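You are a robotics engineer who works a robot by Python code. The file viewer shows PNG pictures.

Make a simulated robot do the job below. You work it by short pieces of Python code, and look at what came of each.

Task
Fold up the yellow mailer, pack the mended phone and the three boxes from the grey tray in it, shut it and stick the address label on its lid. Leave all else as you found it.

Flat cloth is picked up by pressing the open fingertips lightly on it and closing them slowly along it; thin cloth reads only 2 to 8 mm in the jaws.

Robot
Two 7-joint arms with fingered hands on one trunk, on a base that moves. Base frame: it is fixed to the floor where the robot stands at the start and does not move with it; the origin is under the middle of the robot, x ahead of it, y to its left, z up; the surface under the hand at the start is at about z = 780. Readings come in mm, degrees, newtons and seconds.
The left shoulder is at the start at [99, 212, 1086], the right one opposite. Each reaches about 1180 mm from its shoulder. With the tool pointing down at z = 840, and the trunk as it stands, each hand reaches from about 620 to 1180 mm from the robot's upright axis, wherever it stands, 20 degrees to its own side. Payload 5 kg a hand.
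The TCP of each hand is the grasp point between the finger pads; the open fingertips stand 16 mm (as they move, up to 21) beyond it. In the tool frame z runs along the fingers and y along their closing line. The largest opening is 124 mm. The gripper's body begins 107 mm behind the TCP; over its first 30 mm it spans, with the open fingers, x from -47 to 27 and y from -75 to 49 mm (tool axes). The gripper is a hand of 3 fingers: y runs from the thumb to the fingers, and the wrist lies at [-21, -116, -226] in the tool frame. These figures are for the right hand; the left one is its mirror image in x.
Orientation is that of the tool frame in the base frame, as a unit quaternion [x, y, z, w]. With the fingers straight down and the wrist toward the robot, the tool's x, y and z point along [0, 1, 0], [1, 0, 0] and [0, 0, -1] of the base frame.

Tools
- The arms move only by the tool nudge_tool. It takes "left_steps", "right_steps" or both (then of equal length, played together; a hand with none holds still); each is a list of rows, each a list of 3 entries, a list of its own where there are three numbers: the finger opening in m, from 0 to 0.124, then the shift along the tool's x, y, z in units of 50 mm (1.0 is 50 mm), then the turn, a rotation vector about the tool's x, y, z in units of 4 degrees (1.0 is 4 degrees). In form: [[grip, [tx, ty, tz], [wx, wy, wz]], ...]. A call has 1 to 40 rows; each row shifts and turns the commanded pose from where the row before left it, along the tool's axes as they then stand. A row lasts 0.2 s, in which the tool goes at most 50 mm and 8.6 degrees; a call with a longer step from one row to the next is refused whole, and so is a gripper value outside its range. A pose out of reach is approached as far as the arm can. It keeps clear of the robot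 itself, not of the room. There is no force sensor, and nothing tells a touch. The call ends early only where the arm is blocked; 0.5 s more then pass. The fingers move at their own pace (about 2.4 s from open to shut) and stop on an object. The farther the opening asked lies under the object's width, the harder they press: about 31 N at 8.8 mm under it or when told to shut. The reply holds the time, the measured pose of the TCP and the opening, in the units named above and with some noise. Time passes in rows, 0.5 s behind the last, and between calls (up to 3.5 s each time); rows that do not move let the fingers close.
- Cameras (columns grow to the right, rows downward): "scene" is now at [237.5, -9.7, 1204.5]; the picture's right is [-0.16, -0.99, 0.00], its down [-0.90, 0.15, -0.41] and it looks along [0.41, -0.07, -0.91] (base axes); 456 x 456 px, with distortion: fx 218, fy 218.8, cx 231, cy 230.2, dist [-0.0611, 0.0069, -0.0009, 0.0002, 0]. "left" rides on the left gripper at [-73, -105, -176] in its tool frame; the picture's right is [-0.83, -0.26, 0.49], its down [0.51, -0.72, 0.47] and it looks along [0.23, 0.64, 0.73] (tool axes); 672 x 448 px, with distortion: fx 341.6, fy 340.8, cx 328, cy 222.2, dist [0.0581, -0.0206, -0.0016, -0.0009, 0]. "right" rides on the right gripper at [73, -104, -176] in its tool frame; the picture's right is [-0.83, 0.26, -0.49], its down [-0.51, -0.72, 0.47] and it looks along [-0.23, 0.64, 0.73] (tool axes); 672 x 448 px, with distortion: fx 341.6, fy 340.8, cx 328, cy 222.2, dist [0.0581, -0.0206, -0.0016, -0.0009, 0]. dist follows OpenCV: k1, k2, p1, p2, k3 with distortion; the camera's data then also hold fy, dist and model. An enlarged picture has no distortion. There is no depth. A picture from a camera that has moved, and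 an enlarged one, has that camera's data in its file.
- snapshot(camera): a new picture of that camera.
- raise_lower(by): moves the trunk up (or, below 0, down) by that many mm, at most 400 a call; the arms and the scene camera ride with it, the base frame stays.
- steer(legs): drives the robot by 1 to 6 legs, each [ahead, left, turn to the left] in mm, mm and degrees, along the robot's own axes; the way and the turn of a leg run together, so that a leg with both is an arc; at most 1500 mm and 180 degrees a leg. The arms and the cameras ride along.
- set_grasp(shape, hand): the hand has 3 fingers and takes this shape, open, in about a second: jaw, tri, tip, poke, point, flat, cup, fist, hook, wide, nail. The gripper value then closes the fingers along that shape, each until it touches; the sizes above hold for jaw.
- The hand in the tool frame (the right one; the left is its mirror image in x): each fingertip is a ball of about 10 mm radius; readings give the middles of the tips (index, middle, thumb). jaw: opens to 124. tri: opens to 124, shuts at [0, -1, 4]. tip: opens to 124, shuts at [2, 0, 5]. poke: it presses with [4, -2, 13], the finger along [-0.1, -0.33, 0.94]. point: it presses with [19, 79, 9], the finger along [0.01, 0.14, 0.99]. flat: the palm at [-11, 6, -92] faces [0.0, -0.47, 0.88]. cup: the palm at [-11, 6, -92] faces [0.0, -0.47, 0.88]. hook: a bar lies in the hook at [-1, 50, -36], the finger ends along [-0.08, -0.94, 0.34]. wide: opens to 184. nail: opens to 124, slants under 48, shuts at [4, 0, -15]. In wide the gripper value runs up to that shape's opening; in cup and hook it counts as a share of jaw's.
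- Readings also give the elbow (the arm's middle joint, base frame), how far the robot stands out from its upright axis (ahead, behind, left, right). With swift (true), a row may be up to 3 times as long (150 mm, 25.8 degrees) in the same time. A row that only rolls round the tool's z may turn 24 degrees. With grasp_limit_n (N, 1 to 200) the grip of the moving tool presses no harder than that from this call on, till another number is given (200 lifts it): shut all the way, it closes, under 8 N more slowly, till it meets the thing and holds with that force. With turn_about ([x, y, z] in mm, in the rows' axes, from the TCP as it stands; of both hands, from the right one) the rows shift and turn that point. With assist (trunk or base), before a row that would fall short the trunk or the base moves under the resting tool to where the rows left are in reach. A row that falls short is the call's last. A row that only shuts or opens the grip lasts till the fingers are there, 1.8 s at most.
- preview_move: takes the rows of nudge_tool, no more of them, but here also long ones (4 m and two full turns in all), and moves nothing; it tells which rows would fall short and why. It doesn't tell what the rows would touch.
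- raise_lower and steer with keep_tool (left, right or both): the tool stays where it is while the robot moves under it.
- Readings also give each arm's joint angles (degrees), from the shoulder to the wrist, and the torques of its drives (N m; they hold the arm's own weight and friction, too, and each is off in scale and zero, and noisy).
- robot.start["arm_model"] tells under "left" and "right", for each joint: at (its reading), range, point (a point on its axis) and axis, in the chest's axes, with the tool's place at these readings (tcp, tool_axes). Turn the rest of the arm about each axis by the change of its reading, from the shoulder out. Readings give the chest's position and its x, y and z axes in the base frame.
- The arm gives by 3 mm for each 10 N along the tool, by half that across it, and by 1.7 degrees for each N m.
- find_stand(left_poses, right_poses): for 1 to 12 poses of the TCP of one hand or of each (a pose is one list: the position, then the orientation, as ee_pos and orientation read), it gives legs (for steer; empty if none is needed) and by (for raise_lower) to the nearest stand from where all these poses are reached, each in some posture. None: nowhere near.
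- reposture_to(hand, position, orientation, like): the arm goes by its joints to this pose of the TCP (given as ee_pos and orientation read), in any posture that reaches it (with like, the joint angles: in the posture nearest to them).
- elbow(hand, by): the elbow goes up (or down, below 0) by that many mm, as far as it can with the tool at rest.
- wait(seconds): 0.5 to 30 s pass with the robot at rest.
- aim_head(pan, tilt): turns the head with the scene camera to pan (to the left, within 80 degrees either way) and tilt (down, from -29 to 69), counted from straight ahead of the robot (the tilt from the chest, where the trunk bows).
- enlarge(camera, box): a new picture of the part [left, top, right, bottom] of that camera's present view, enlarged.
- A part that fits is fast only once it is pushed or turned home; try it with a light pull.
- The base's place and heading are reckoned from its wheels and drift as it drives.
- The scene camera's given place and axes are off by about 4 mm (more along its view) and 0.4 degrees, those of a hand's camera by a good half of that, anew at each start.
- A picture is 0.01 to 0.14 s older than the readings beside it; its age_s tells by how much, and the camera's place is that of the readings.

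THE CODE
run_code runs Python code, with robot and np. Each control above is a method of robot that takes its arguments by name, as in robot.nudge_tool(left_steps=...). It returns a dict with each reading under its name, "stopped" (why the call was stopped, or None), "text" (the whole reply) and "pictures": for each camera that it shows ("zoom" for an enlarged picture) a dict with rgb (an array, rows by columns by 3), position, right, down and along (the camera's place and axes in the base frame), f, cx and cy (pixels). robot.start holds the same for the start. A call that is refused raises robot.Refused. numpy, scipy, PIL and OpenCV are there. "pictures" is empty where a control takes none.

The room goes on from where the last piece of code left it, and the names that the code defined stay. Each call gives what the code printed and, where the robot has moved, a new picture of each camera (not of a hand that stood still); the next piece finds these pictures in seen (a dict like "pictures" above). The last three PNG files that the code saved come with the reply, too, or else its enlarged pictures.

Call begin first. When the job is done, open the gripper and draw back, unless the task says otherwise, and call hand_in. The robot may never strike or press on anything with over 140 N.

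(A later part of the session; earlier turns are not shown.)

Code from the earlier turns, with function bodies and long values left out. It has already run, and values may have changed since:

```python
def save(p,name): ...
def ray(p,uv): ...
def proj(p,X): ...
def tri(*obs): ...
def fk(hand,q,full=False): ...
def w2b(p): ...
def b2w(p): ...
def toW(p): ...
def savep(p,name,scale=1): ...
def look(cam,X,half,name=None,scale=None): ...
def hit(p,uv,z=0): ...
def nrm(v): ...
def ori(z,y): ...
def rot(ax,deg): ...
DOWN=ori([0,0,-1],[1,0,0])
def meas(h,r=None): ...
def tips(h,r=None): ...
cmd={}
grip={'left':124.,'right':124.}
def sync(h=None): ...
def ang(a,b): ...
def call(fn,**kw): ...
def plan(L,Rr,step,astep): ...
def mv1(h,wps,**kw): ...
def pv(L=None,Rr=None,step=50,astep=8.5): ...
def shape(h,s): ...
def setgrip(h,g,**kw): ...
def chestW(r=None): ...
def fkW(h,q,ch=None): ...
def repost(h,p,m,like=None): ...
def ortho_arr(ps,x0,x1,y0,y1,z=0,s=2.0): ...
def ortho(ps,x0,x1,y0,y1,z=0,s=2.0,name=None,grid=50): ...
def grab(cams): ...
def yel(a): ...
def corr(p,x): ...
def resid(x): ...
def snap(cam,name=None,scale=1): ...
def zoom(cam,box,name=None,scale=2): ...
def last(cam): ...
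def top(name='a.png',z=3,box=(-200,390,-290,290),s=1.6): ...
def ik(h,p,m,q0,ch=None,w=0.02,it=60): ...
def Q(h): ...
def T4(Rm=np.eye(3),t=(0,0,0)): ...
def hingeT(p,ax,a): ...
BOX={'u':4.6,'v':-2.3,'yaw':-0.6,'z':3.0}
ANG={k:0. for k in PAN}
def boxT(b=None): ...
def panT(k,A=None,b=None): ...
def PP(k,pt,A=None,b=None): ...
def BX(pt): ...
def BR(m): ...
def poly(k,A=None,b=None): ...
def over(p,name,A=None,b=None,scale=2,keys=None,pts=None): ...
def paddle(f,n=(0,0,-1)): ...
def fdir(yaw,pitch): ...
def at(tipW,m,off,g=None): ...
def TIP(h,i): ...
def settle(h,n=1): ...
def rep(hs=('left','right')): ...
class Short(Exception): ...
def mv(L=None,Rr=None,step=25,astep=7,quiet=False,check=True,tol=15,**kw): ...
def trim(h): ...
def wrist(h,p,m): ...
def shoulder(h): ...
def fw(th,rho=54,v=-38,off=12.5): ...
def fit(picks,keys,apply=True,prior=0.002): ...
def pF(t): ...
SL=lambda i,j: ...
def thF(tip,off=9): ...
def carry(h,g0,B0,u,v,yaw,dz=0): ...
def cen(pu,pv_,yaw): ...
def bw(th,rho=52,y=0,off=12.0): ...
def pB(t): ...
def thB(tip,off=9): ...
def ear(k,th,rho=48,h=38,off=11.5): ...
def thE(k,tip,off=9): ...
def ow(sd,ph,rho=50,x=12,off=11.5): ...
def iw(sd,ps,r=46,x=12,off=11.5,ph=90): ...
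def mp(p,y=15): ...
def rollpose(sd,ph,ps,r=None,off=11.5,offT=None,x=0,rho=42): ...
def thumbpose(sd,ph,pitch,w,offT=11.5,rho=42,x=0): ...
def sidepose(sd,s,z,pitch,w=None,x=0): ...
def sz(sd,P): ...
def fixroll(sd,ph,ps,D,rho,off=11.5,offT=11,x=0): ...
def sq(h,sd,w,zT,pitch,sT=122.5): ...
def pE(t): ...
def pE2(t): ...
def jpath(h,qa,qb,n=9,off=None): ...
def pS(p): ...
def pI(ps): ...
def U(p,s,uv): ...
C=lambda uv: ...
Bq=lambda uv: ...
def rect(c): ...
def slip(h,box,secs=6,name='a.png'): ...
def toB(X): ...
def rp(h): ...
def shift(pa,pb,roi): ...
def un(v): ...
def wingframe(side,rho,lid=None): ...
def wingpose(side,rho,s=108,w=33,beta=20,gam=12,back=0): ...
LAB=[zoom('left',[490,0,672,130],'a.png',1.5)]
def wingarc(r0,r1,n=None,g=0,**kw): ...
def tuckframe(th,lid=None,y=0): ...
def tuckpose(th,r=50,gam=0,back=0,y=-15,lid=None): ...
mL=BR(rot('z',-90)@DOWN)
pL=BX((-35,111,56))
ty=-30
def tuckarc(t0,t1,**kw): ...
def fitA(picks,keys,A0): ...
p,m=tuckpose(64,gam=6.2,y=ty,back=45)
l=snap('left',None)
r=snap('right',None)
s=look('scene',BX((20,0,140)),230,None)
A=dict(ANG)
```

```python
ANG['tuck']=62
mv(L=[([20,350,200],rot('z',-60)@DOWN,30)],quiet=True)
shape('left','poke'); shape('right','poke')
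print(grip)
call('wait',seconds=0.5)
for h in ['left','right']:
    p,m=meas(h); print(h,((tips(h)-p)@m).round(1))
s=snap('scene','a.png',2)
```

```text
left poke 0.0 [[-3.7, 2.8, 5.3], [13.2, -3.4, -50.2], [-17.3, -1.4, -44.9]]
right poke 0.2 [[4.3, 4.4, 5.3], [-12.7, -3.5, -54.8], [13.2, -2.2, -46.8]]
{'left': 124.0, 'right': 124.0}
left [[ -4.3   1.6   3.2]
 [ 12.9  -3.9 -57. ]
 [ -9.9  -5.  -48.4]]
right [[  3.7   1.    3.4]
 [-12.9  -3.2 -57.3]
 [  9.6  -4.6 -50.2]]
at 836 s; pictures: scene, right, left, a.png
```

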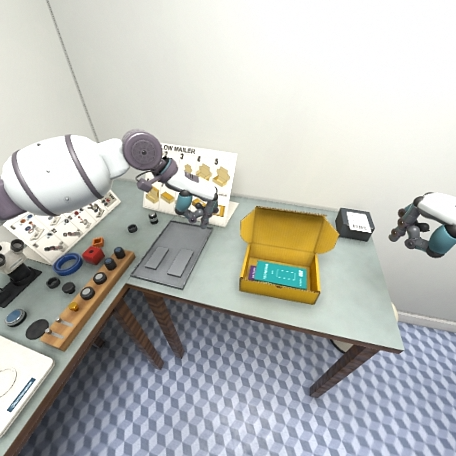

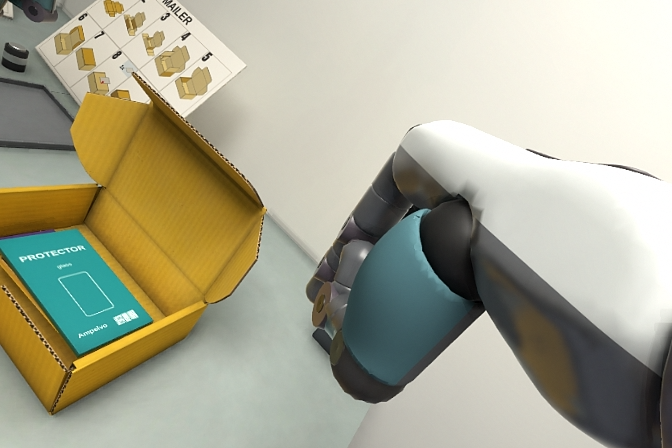

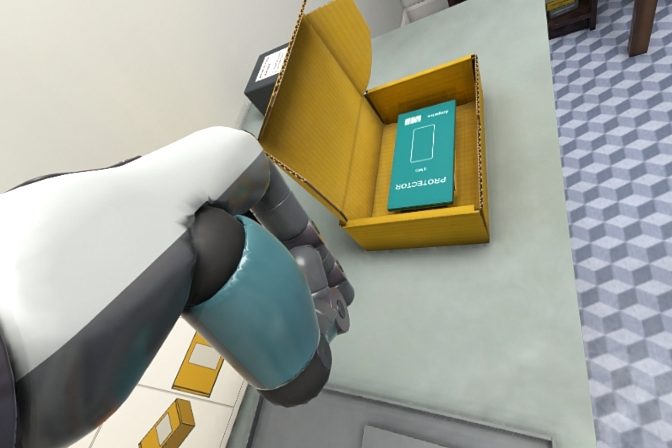

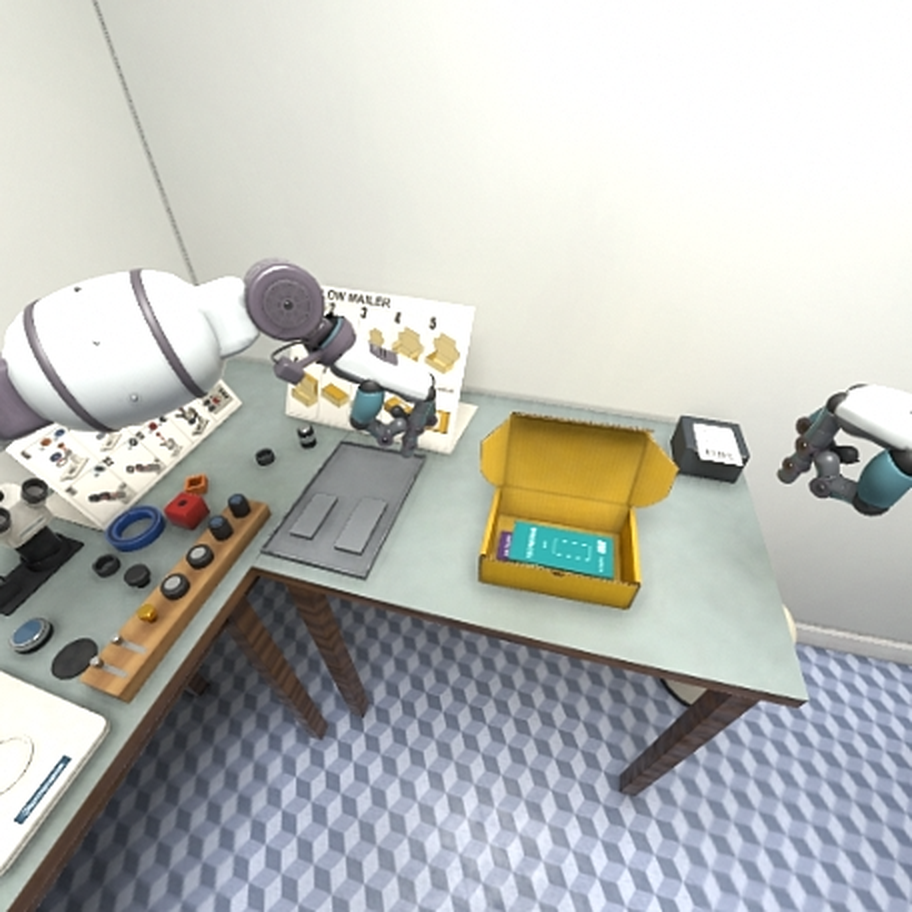

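```python
oP={'left':np.array([-4.1,1.3,3.3]),'right':np.array([3.9,1.2,3.3])}
def clapm(side):
    sg=1 if side=='L' else -1
    m0=ori([0,-sg,0],[1,0,0])
    return rot('z',BOX['yaw']+sg*9)@rot('x',sg*15)@m0
def clap(side,rho,lid=None,s=112,w=None,off=11):
    if w is None: w=33+np.radians(max(0,97-rho))*10
    o,sh,wh,n=wingframe(side,rho,lid)
    h='left' if side=='L' else 'right'
    return at(o+s*sh+w*wh+off*n,clapm(side),oP[h])
print(clapm('L').round(2),clapm('R').round(2))
for side,h in [('L','left'),('R','right')]:
    q=Q(h)
    for rho,lid in [(50,None),(97,None),(97,30),(97,67)]:
        p,m,_=clap(side,rho,lid); q,e=ik(h,p,m,q); print(h,rho,lid,p.round(),q.round(),round(e,1),wrist(h,p,m).round())
L0=clap('L',ANG['wL'],off=22); R0=clap('R',ANG['wR'],off=22)
mv(L=[(L0[0]+[0,50,10],L0[1],None),L0],Rr=[(R0[0]+[0,-50,10],R0[1],None),R0],step=20)
trim('left'); trim('right')
l=snap('left',None); r=snap('right',None); s=look('scene',BX((20,0,140)),230,None)
over(l,'a.png',scale=1.5); over(r,'b.png',scale=1.5); over(s,'c.png')
```

```text
[[-0.05  0.98  0.18]
 [ 0.25  0.19 -0.95]
 [-0.97  0.   -0.26]] [[ 0.03  0.99  0.12]
 [ 0.26 -0.12  0.96]
 [ 0.97  0.   -0.26]]
left 50 None [ 93. 251. 184.] [ 43.  41. -20. 112.  66. -32.  61.] 0.0 [-63. 449. 222.]
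left 97 None [ 85. 223. 186.] [ 43.  38. -20. 114.  60. -34.  65.] 0.0 [-72. 421. 223.]
left 97 30 [ 23. 221. 154.] [ 33.  39. -17. 120.  57. -31.  66.] 0.0 [-134.  419.  191.]
left 97 67 [-11. 220.  87.] [ 27.  41. -20. 119.  58. -22.  61.] 0.0 [-167.  417.  125.]
right 50 None [103. -35. 185.] [ 104.   65. -102.  107.   74.    9.   83.] 0.0 [ -39. -243.  222.]
right 97 None [ 93.  -7. 186.] [ 107.   63. -105.  109.   98.   11.   61.] 0.0 [ -50. -215.  224.]
right 97 30 [ 31. -10. 154.] [ 104.   67. -109.  116.  103.   16.   51.] 0.0 [-111. -218.  192.]
right 97 67 [ -3. -11.  88.] [  99.   66. -112.  114.   96.   22.   53.] 0.0 [-145. -219.  125.]
left pos [ 99.6 257.8 183.8] err [ 1.1 -1.2  0. ] ang 0.2 w 0.0 q [ 97  64 -94 111 130  10  26] elb [-353  752  366]
    tips [[101.9, 254.0, 187.1], [84.6, 314.4, 186.1], [86.3, 300.2, 205.9]]
right pos [110.8 -44.7 183.1] err [-1.3 -0.5 -0.5] ang 0.5 w 0.2 q [ 79  64 -69 105 138  -6  12] elb [-385 -501  311]
    tips [[112.3, -40.6, 185.8], [100.8, -102.6, 185.7], [101.8, -90.0, 203.9]]
left pos [ 97.4 258.8 183.2] err [-1.1 -0.2 -0.6] ang 0.1 w 0.0 q [ 98  65 -94 111 131  10  26] elb [-356  753  364]
    tips [[99.8, 255.0, 186.5], [82.5, 315.4, 185.6], [84.1, 301.2, 205.4]]
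right pos [113.2 -43.5 184.2] err [1.1 0.8 0.6] ang 0.3 w 0.2 q [ 78  64 -68 105 138  -6  12] elb [-385 -501  306]
    tips [[114.7, -39.4, 186.9], [103.1, -101.4, 186.4], [104.2, -88.9, 204.7]]
at 842 s; pictures: scene, right, left, a.png, b.png, c.png
```

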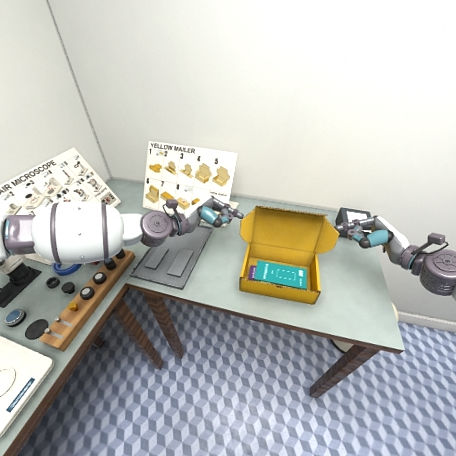

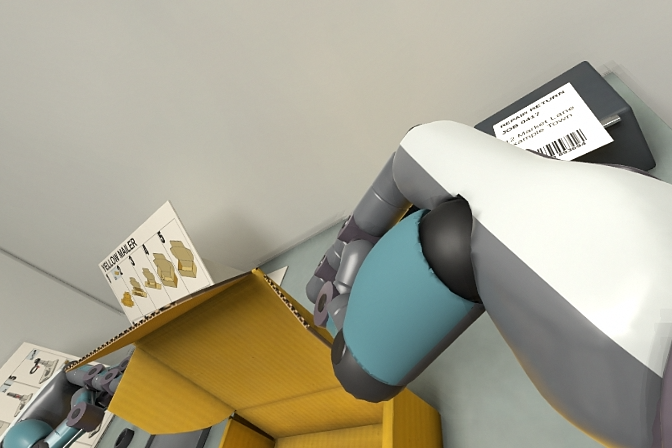

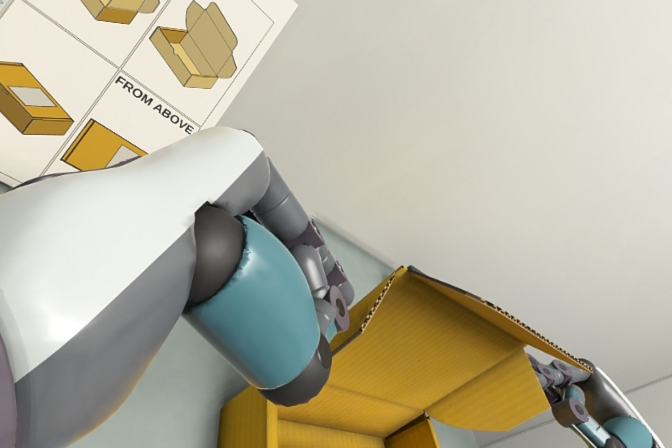

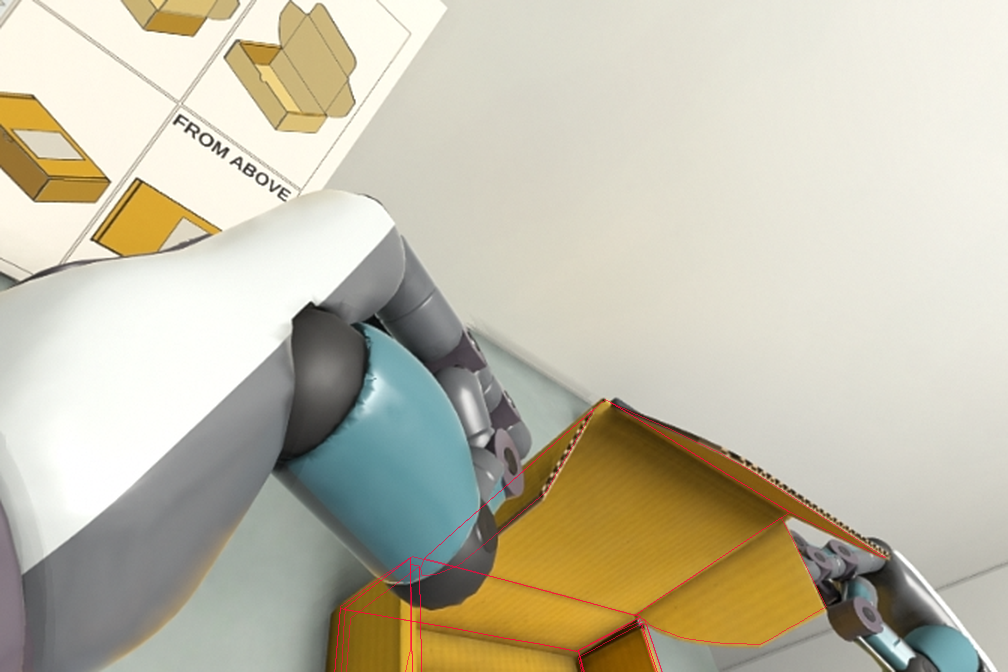

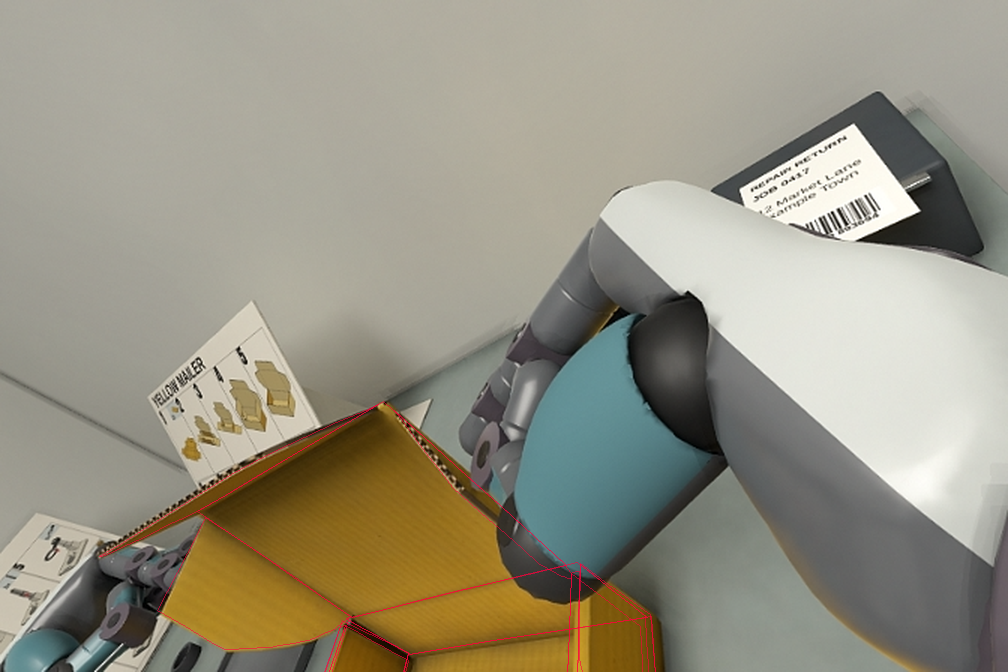

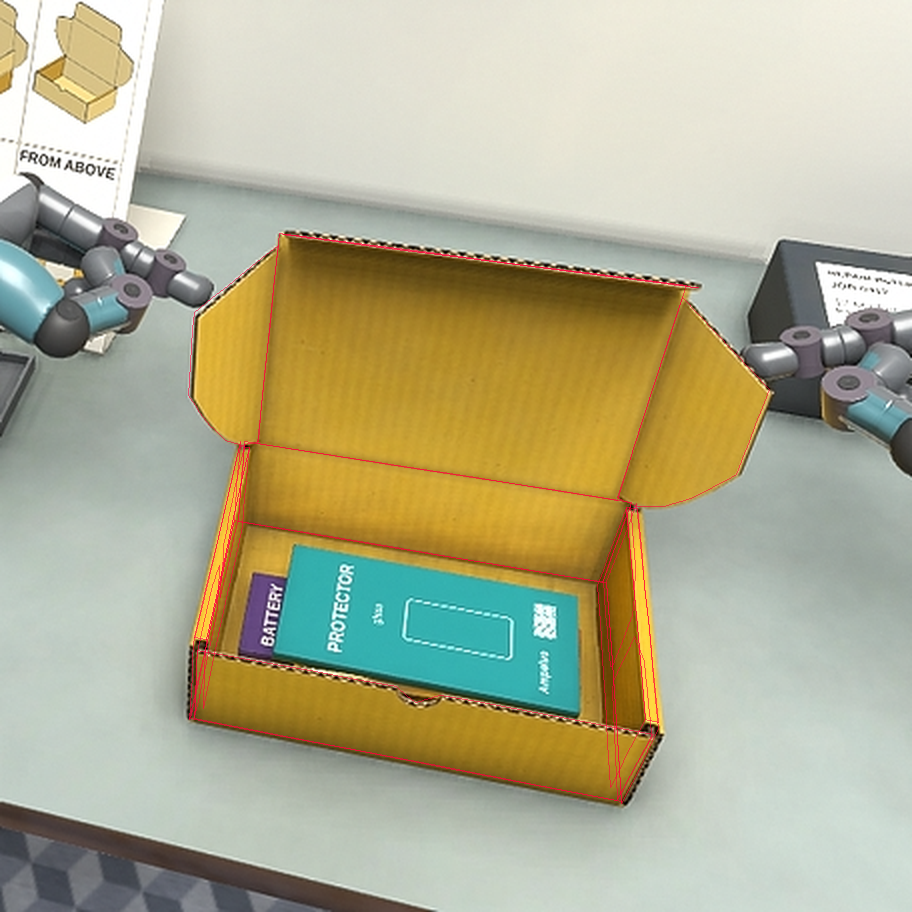

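```python
LAB.append(zoom('right',[470,50,670,190],None,1.5))
ts=np.linspace(0,1,11)
mv(L=[clap('L',52+45*t,off=10) for t in ts],Rr=[clap('R',48+49*t,off=10) for t in ts],step=6)
l=snap('left',None); r=snap('right',None); s=look('scene',BX((20,0,140)),230,None)
A=dict(ANG); A['wL']=A['wR']=92
over(l,'a.png',A,scale=1.5); over(r,'b.png',A,scale=1.5); over(s,'c.png',A)
```

```text
left pos [ 83.9 224.9 185.8] err [-1.   2.7  0.2] ang 0.1 w 0.0 q [ 103   62 -102  114  138   16   20] elb [-336  743  381]
    tips [[86.3, 221.1, 189.1], [68.9, 281.5, 188.1], [70.5, 267.3, 207.9]]
right pos [ 92.6  -6.8 187.6] err [-0.3 -0.4  1.8] ang 0.3 w 0.2 q [ 86  64 -80 109 137   1  15] elb [-371 -499  329]
    tips [[94.1, -2.8, 190.3], [82.4, -64.7, 189.8], [83.6, -52.3, 208.1]]
at 845 s; pictures: scene, right, left, a.png, b.png, c.png
```

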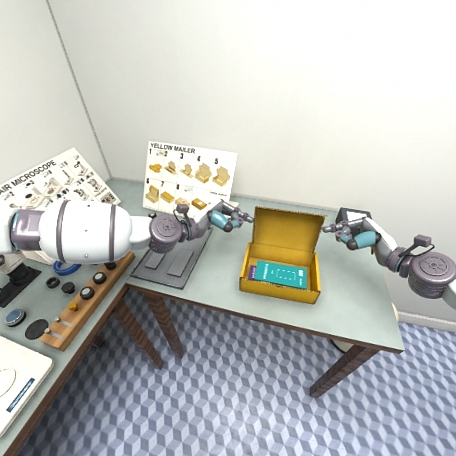

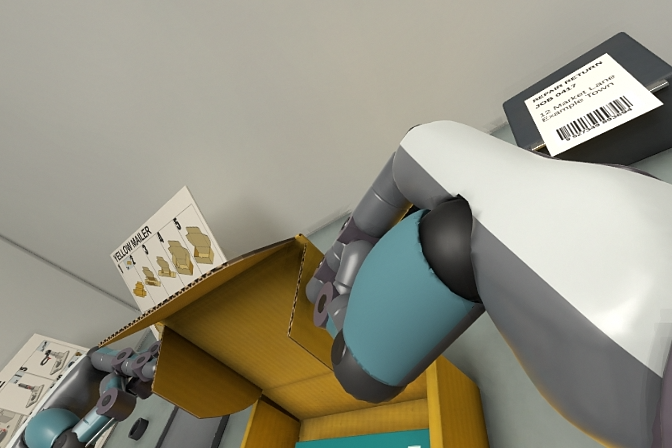

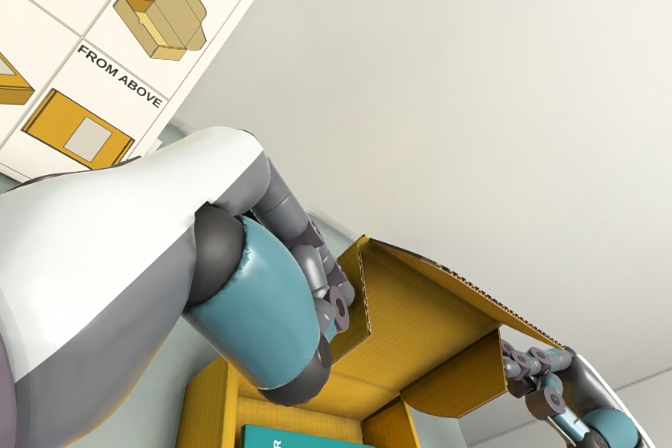

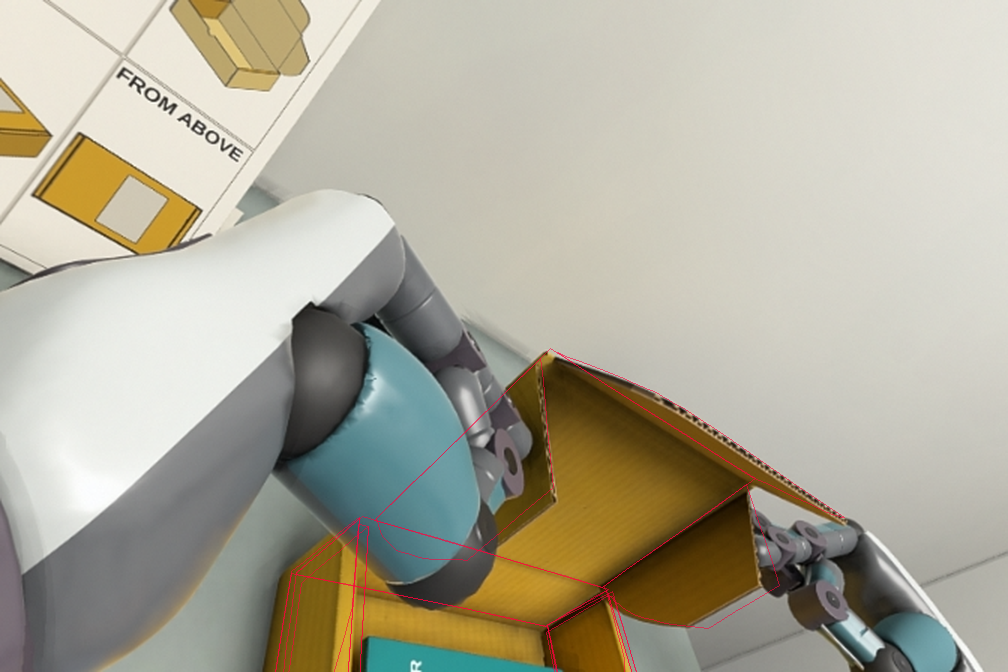

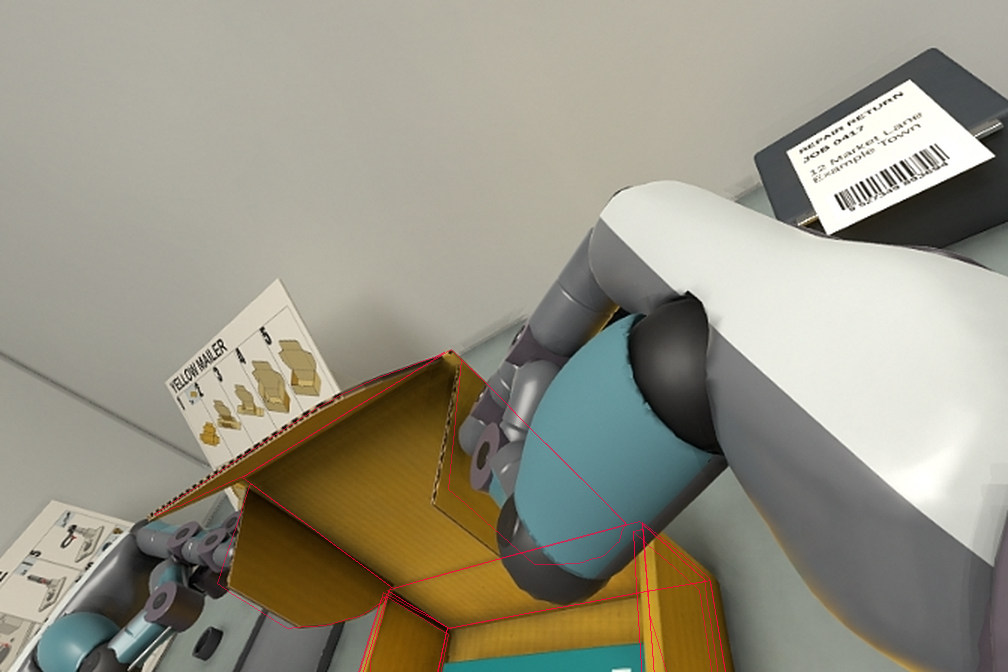

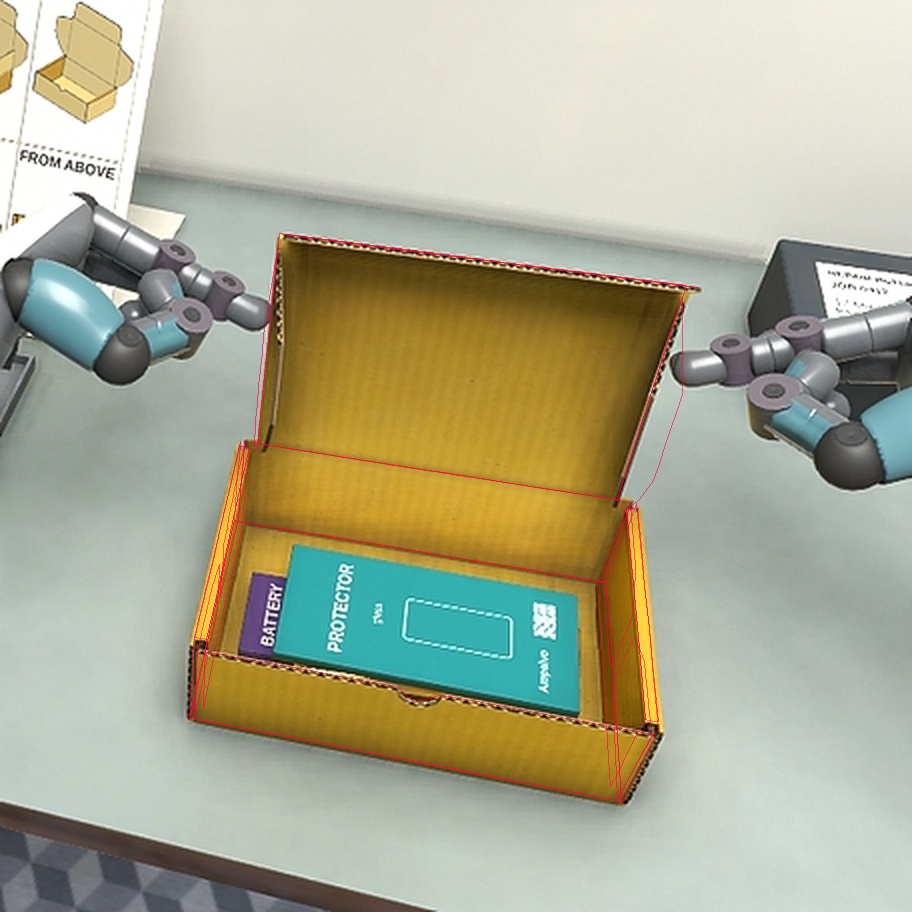

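```python
LAB.append(zoom('right',[480,15,672,175],None,1.5))
def lidarc(a0,a1,oL_=10,oR_=11,**kw):
    n=int(abs(a1-a0)/3)+1
    xs=np.linspace(a0,a1,n+1)[1:]
    return mv(L=[clap('L',97,x,off=oL_) for x in xs],Rr=[clap('R',97,x,off=oR_) for x in xs],**kw)
lidarc(ANG['lid'],35)
l=snap('left',None); r=snap('right',None); s=look('scene',BX((0,0,120)),230,None)
A=dict(ANG); A['wL']=A['wR']=98; A['lid']=35
over(l,'a.png',A,scale=1.5); over(r,'b.png',A,scale=1.5); over(s,'c.png',A)
```

```text
left pos [ 15.3 221.4 146.4] err [-0.8  1.6  0.2] ang 0.0 w 0.0 q [  97   66 -103  121  132   22   20] elb [-364  755  362]
    tips [[18.4, 217.3, 149.3], [0.3, 277.9, 148.7], [2.4, 266.3, 167.7]]
right pos [ 22.1  -7.9 148.1] err [-1.9  1.9  1.7] ang 0.3 w 0.2 q [ 71  67 -70 116 130   4  15] elb [-423 -516  300]
    tips [[23.6, -3.9, 150.8], [11.9, -65.8, 150.3], [13.1, -53.4, 168.6]]
at 848 s; pictures: scene, right, left, a.png, b.png, c.png
```

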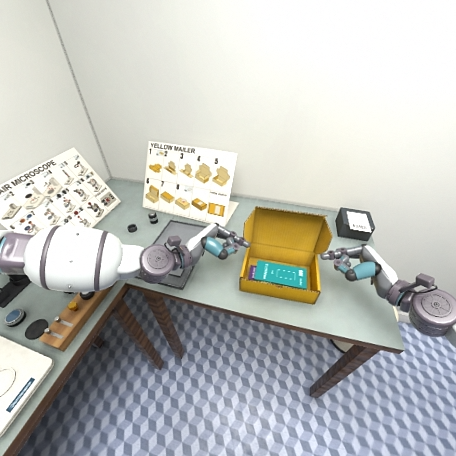

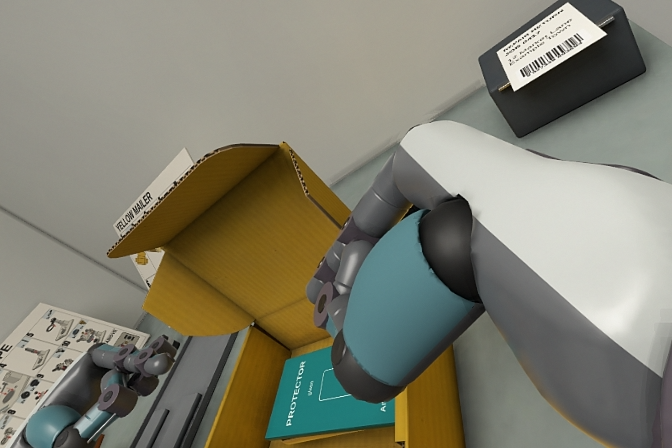

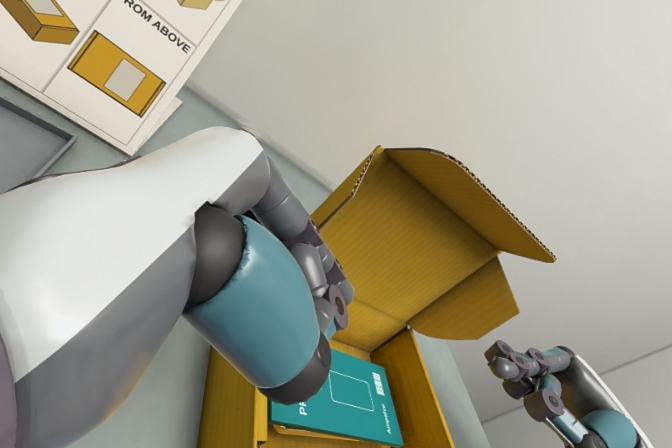

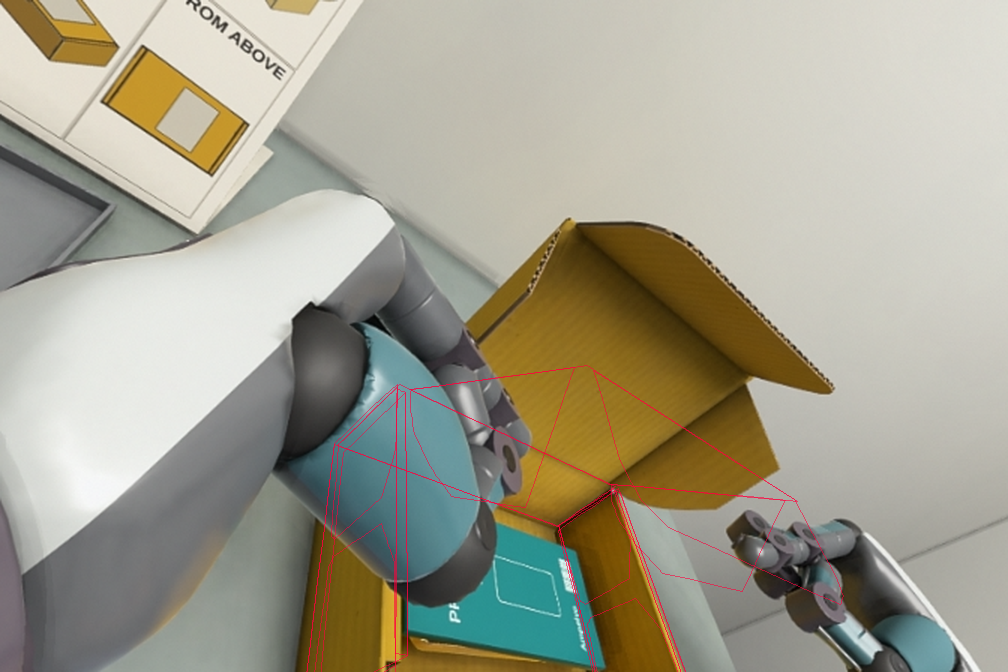

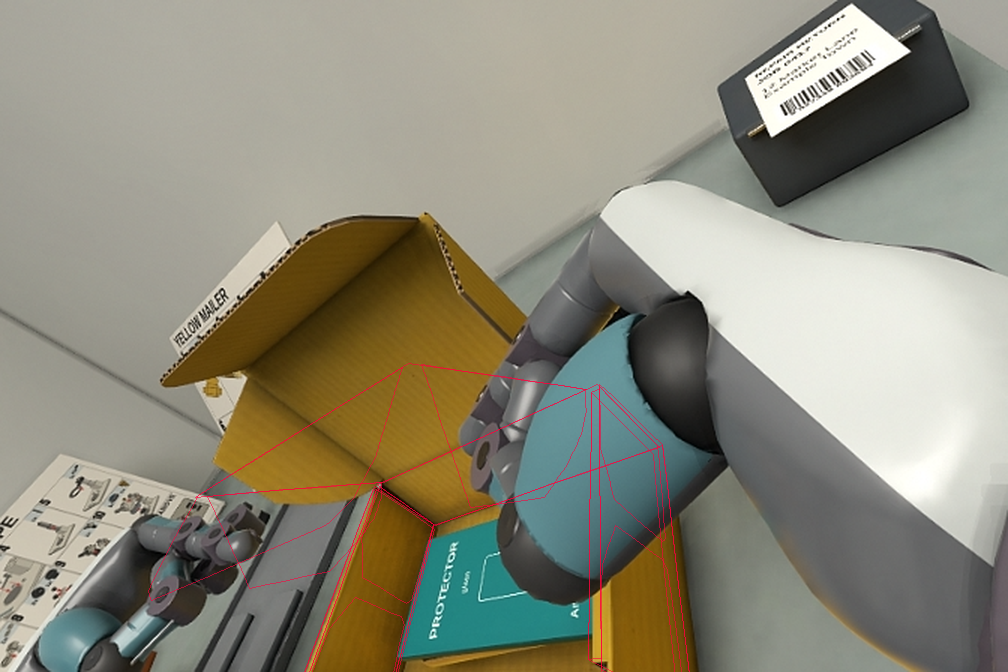

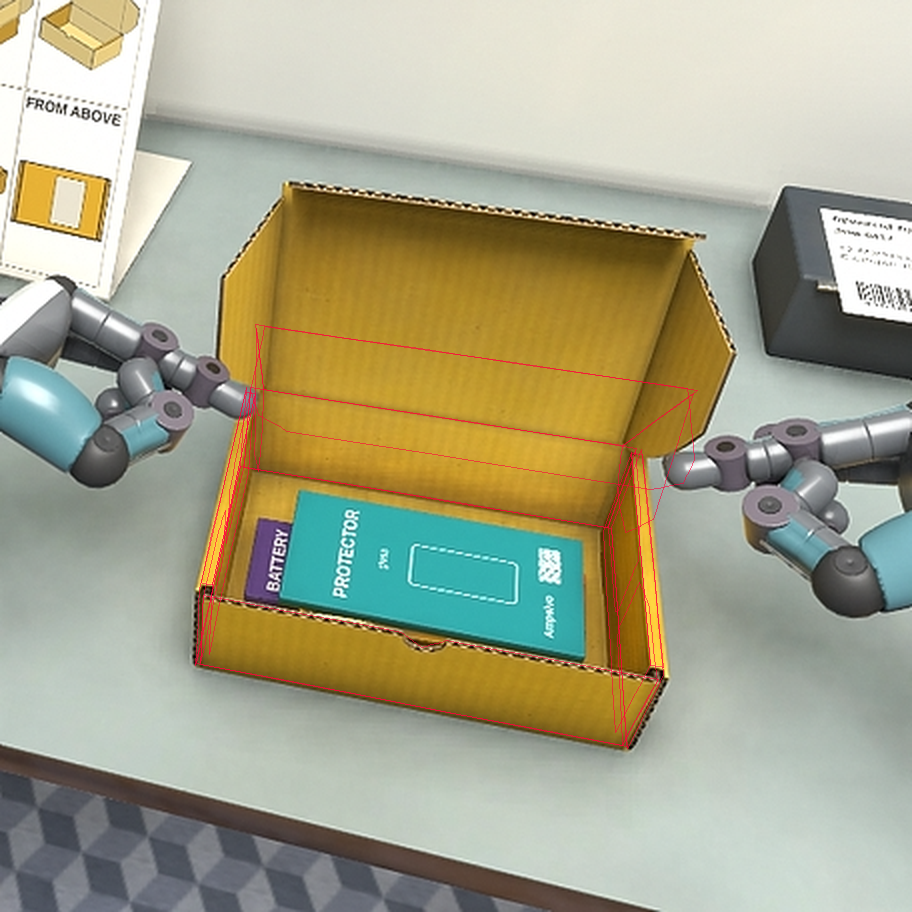

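```python
LAB.append(zoom('right',[470,0,672,150],None,1.5))
pl,ml=cmd['left']; pr_,mr=cmd['right']
mv(L=[(pl+[0,90,20],ml,None)],Rr=[(pr_+[0,-90,20],mr,None)],step=25,quiet=True)
shape('left','jaw'); shape('right','jaw')
mv(L=[(None,None,37)],Rr=[(None,None,37)]); call('wait',seconds=1.0)
for h in ['left','right']:
    p,m=meas(h); print(h,((tips(h)-p)@m).round(1))
def lidframe(lid=None):
    A=dict(ANG)
    if lid is not None: A['lid']=lid
    o=PP('lid',(143.3,0),A); sh=un(PP('lid',(243.3,0),A)-o); e=un(PP('lid',(143.3,50),A)-o)
    return o,sh,e,np.cross(e,sh)
def corner(side,lid=None,s=112,yt=114,dn=0,wt=35,yawc=33.7,g=37):
    o,sh,e,n=lidframe(lid); sg=1 if side=='L' else -1; inn=-sg*e
    c,si=np.cos(np.radians(yawc)),np.sin(np.radians(yawc))
    m=ori(-si*n+c*inn,c*n+si*inn)
    th=o+s*sh+(dn-wt)*n-yt*inn
    return at(th,m,[0,-29,4.5],g)
print(lidframe())
for side,h in [('L','left'),('R','right')]:
    q=Q(h)
    for lid,yt in [(None,165),(None,114),(20,114),(45,114),(67,114)]:
        p,m,_=corner(side,lid,yt=yt); q,e=ik(h,p,m,q); print(h,lid,p.round(),q.round(),round(e,1),wrist(h,p,m).round())
l=snap('left',None); r=snap('right',None); s=look('scene',BX((0,0,120)),230,None)
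A=dict(ANG); A['wL']=A['wR']=68
over(l,'a.png',A,scale=1.5); over(r,'b.png',A,scale=1.5); over(s,'c.png',A)
```

```text
left jaw 115.8 [[-7.9, 69.0, 4.5], [14.7, 67.2, 5.6], [0.2, -70.3, 2.6]]
right jaw 115.0 [[8.3, 65.8, 5.3], [-16.3, 63.9, 5.7], [-0.3, -69.6, 3.6]]
left pos [ 13.7 309.8 167.8] err [-2.4 -0.   1.6] ang 0.0 w 33.9 q [ 90  75 -92 119 108  12  44] elb [-439  787  377]
    tips [[41.5, 308.8, 174.3], [41.5, 314.3, 151.9], [-14.2, 300.8, 166.7]]
right pos [ 23.1 -98.5 168.5] err [-1.   1.4  2.1] ang 0.3 w 36.7 q [ 46  70 -37 113 133 -11  11] elb [-497 -526  280]
    tips [[51.9, -95.3, 174.9], [50.4, -101.0, 152.3], [-5.0, -91.3, 167.9]]
left [[ -7.2  27.5   5.1]
 [ 15.1  28.1   4.9]
 [  0.2 -29.1   3.6]]
right [[  7.9  28.2   4.7]
 [-15.5  27.4   4.8]
 [  0.4 -28.7   3.8]]
(array([111.  , 108.59,  73.41]), array([0.12, 0.  , 0.99]), array([-0.03,  1.  ,  0.  ]), array([ 0.99,  0.03, -0.12]))
left None [111. 261. 186.] [ 78.  44. -58.  73. 156. -63.  -1.] 0.0 [128. 514. 161.]
left None [113. 210. 186.] [ 78.  42. -59.  75. 155. -58.   0.] 0.0 [130. 463. 161.]
left 20 [ 66. 209. 178.] [ 72.  44. -52.  83. 151. -56. -21.] 0.0 [ 91. 462. 166.]
left 45 [ 25. 207. 150.] [ 64.  45. -45.  89. 148. -56. -44.] 0.0 [ 52. 461. 154.]
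left 67 [  3. 207. 114.] [ 58.  44. -40.  91. 144. -58. -66.] 0.0 [ 26. 460. 131.]
right None [121. -44. 186.] [ 74.  38. -44.  64. 144. -76.   5.] 0.0 [ 156. -295.  161.]
right None [120.   7. 186.] [ 74.  36. -45.  68. 142. -71.   6.] 0.0 [ 154. -244.  161.]
right 20 [ 73.   6. 178.] [ 67.  38. -38.  77. 140. -70. -15.] 0.0 [ 115. -246.  166.]
right 45 [ 32.   4. 150.] [ 60.  38. -32.  83. 137. -70. -38.] 0.0 [  77. -247.  154.]
right 67 [ 10.   3. 114.] [ 54.  37. -27.  86. 134. -72. -59.] 0.0 [  50. -248.  131.]
at 856 s; pictures: scene, right, left, a.png, b.png, c.png
```

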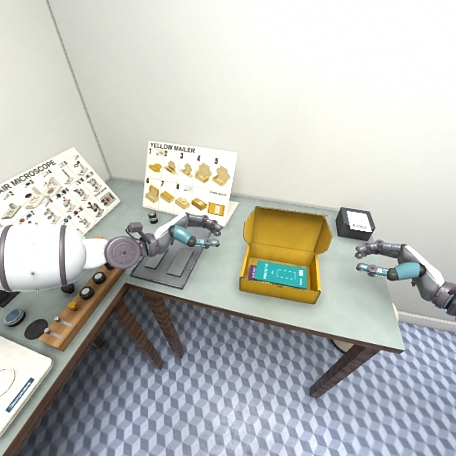

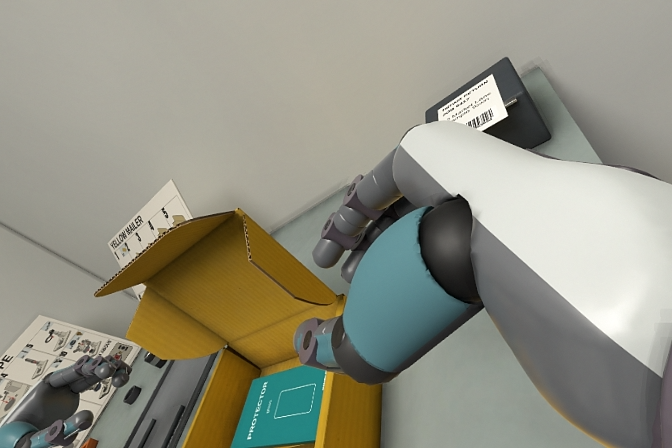

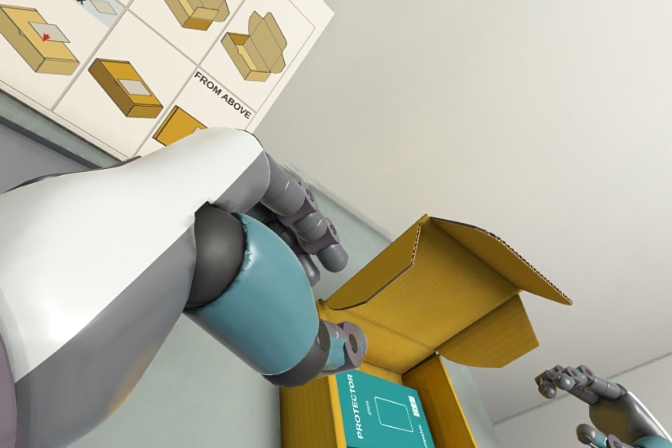

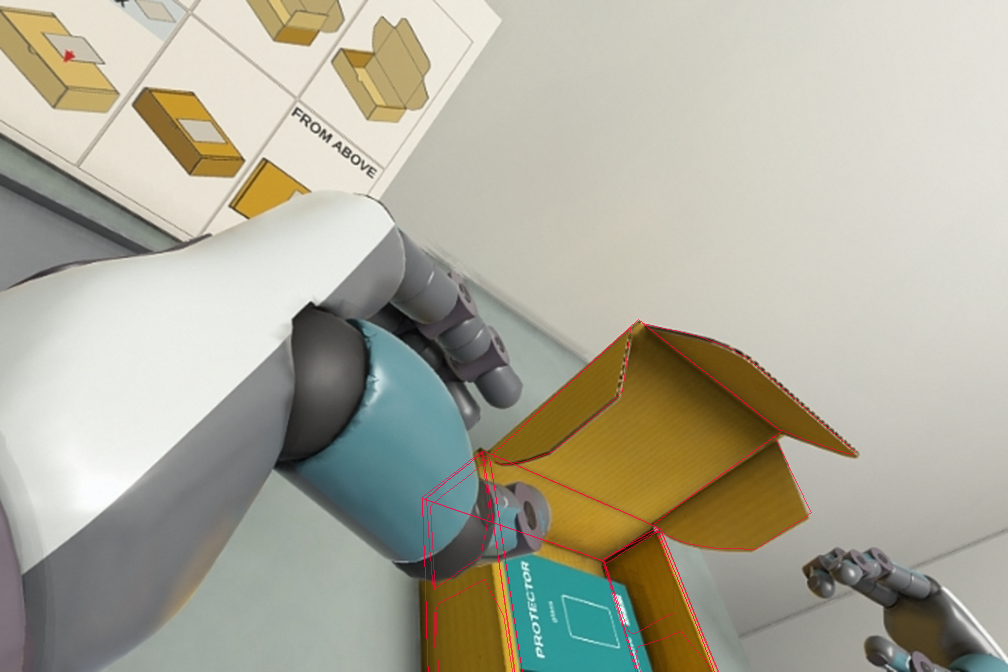

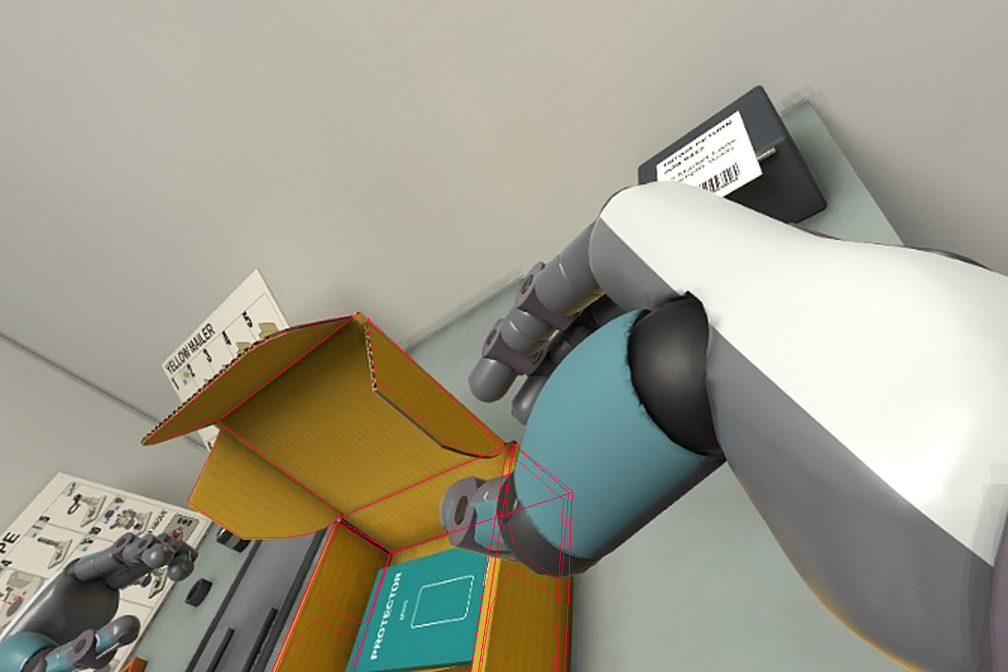

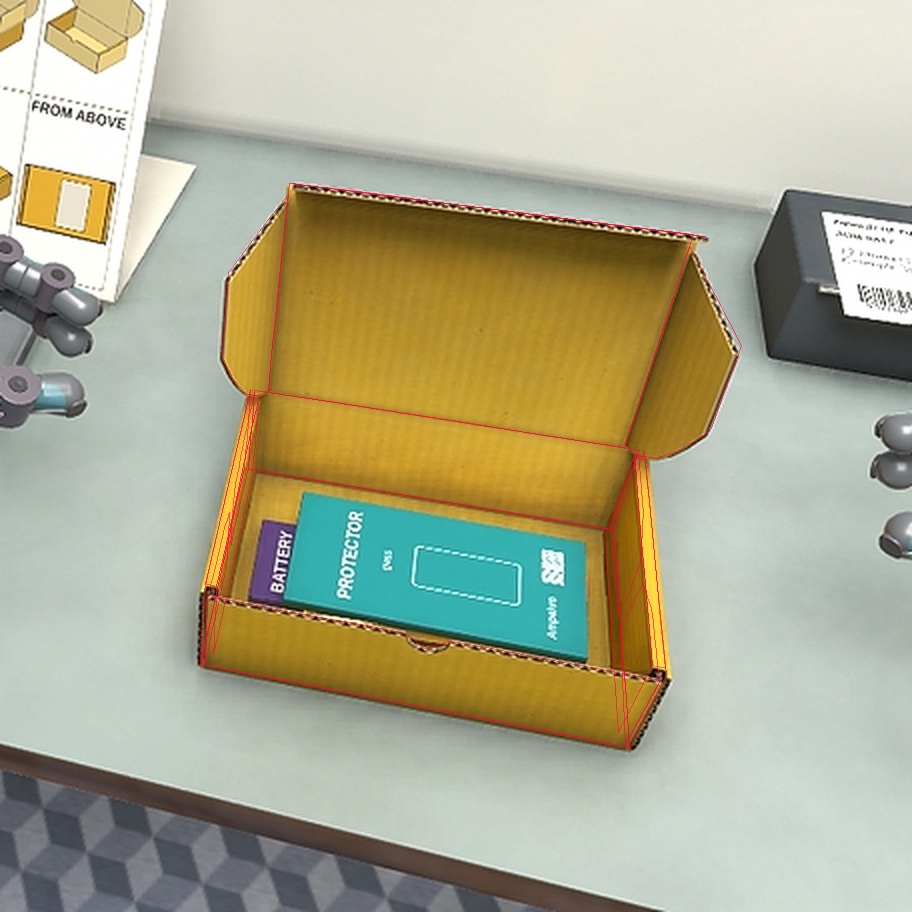

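```python
ANG['wL']=ANG['wR']=68
mv(L=[corner('L',yt=185,dn=4)],Rr=[corner('R',yt=185,dn=4)],step=20)
mv(L=[corner('L',yt=150,dn=4)],Rr=[corner('R',yt=150,dn=4)],step=20,quiet=True)
trim('left'); trim('right')
mv(L=[corner('L',yt=125,dn=4),corner('L',yt=114,dn=2)],Rr=[corner('R',yt=125,dn=4),corner('R',yt=115,dn=2)],step=5)
l=snap('left',None); r=snap('right',None); s=look('scene',BX((0,0,120)),230,None)
A=dict(ANG); A['wL']=A['wR']=95
over(l,'a.png',A,scale=1.5); over(r,'b.png',A,scale=1.5); over(s,'c.png',A)
```

```text
left pos [112.9 280.  184.8] err [-1.3 -1.4 -0.3] ang 0.3 w 34.0 q [ 113   45 -121   71   26   66  149] elb [-219  652  399]
    tips [[133.8, 259.9, 190.8], [132.3, 260.9, 167.5], [86.4, 292.4, 187.6]]
right pos [127.4 -62.1 185.8] err [1.3 1.5 0.7] ang 0.3 w 36.8 q [ 74  37 -41  62 143 -79   5] elb [-275 -359  196]
    tips [[148.4, -41.9, 191.2], [144.9, -42.3, 168.0], [102.1, -75.8, 189.3]]
left pos [115.7 245.9 184.9] err [ 0.4 -0.5 -0.2] ang 0.1 w 34.0 q [ 112   44 -120   73   26   62  149] elb [-212  645  400]
    tips [[136.7, 225.8, 190.7], [135.1, 226.9, 167.4], [89.2, 258.1, 187.8]]
right pos [125.2 -28.6 185.2] err [0.3 0.  0.1] ang 0.3 w 36.8 q [ 73  36 -41  65 141 -76   6] elb [-277 -352  188]
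    tips [[146.2, -8.4, 190.6], [142.6, -8.8, 167.4], [99.9, -42.3, 188.7]]
left pos [115.5 210.9 184.4] err [ 0.8  0.5 -1. ] ang 0.1 w 35.5 q [ 113   42 -120   74   28   59  148] elb [-202  626  400]
    tips [[136.4, 190.8, 190.2], [134.8, 192.0, 166.9], [88.1, 223.0, 187.6]]
right pos [121.    4.5 185.2] err [-0.7 -1.7 -0.2] ang 0.3 w 37.0 q [ 73  36 -43  68 141 -72   7] elb [-274 -344  184]
    tips [[142.0, 24.9, 190.5], [138.5, 24.3, 167.3], [95.7, -9.1, 188.7]]
at 864 s; pictures: scene, right, left, a.png, b.png, c.png
```

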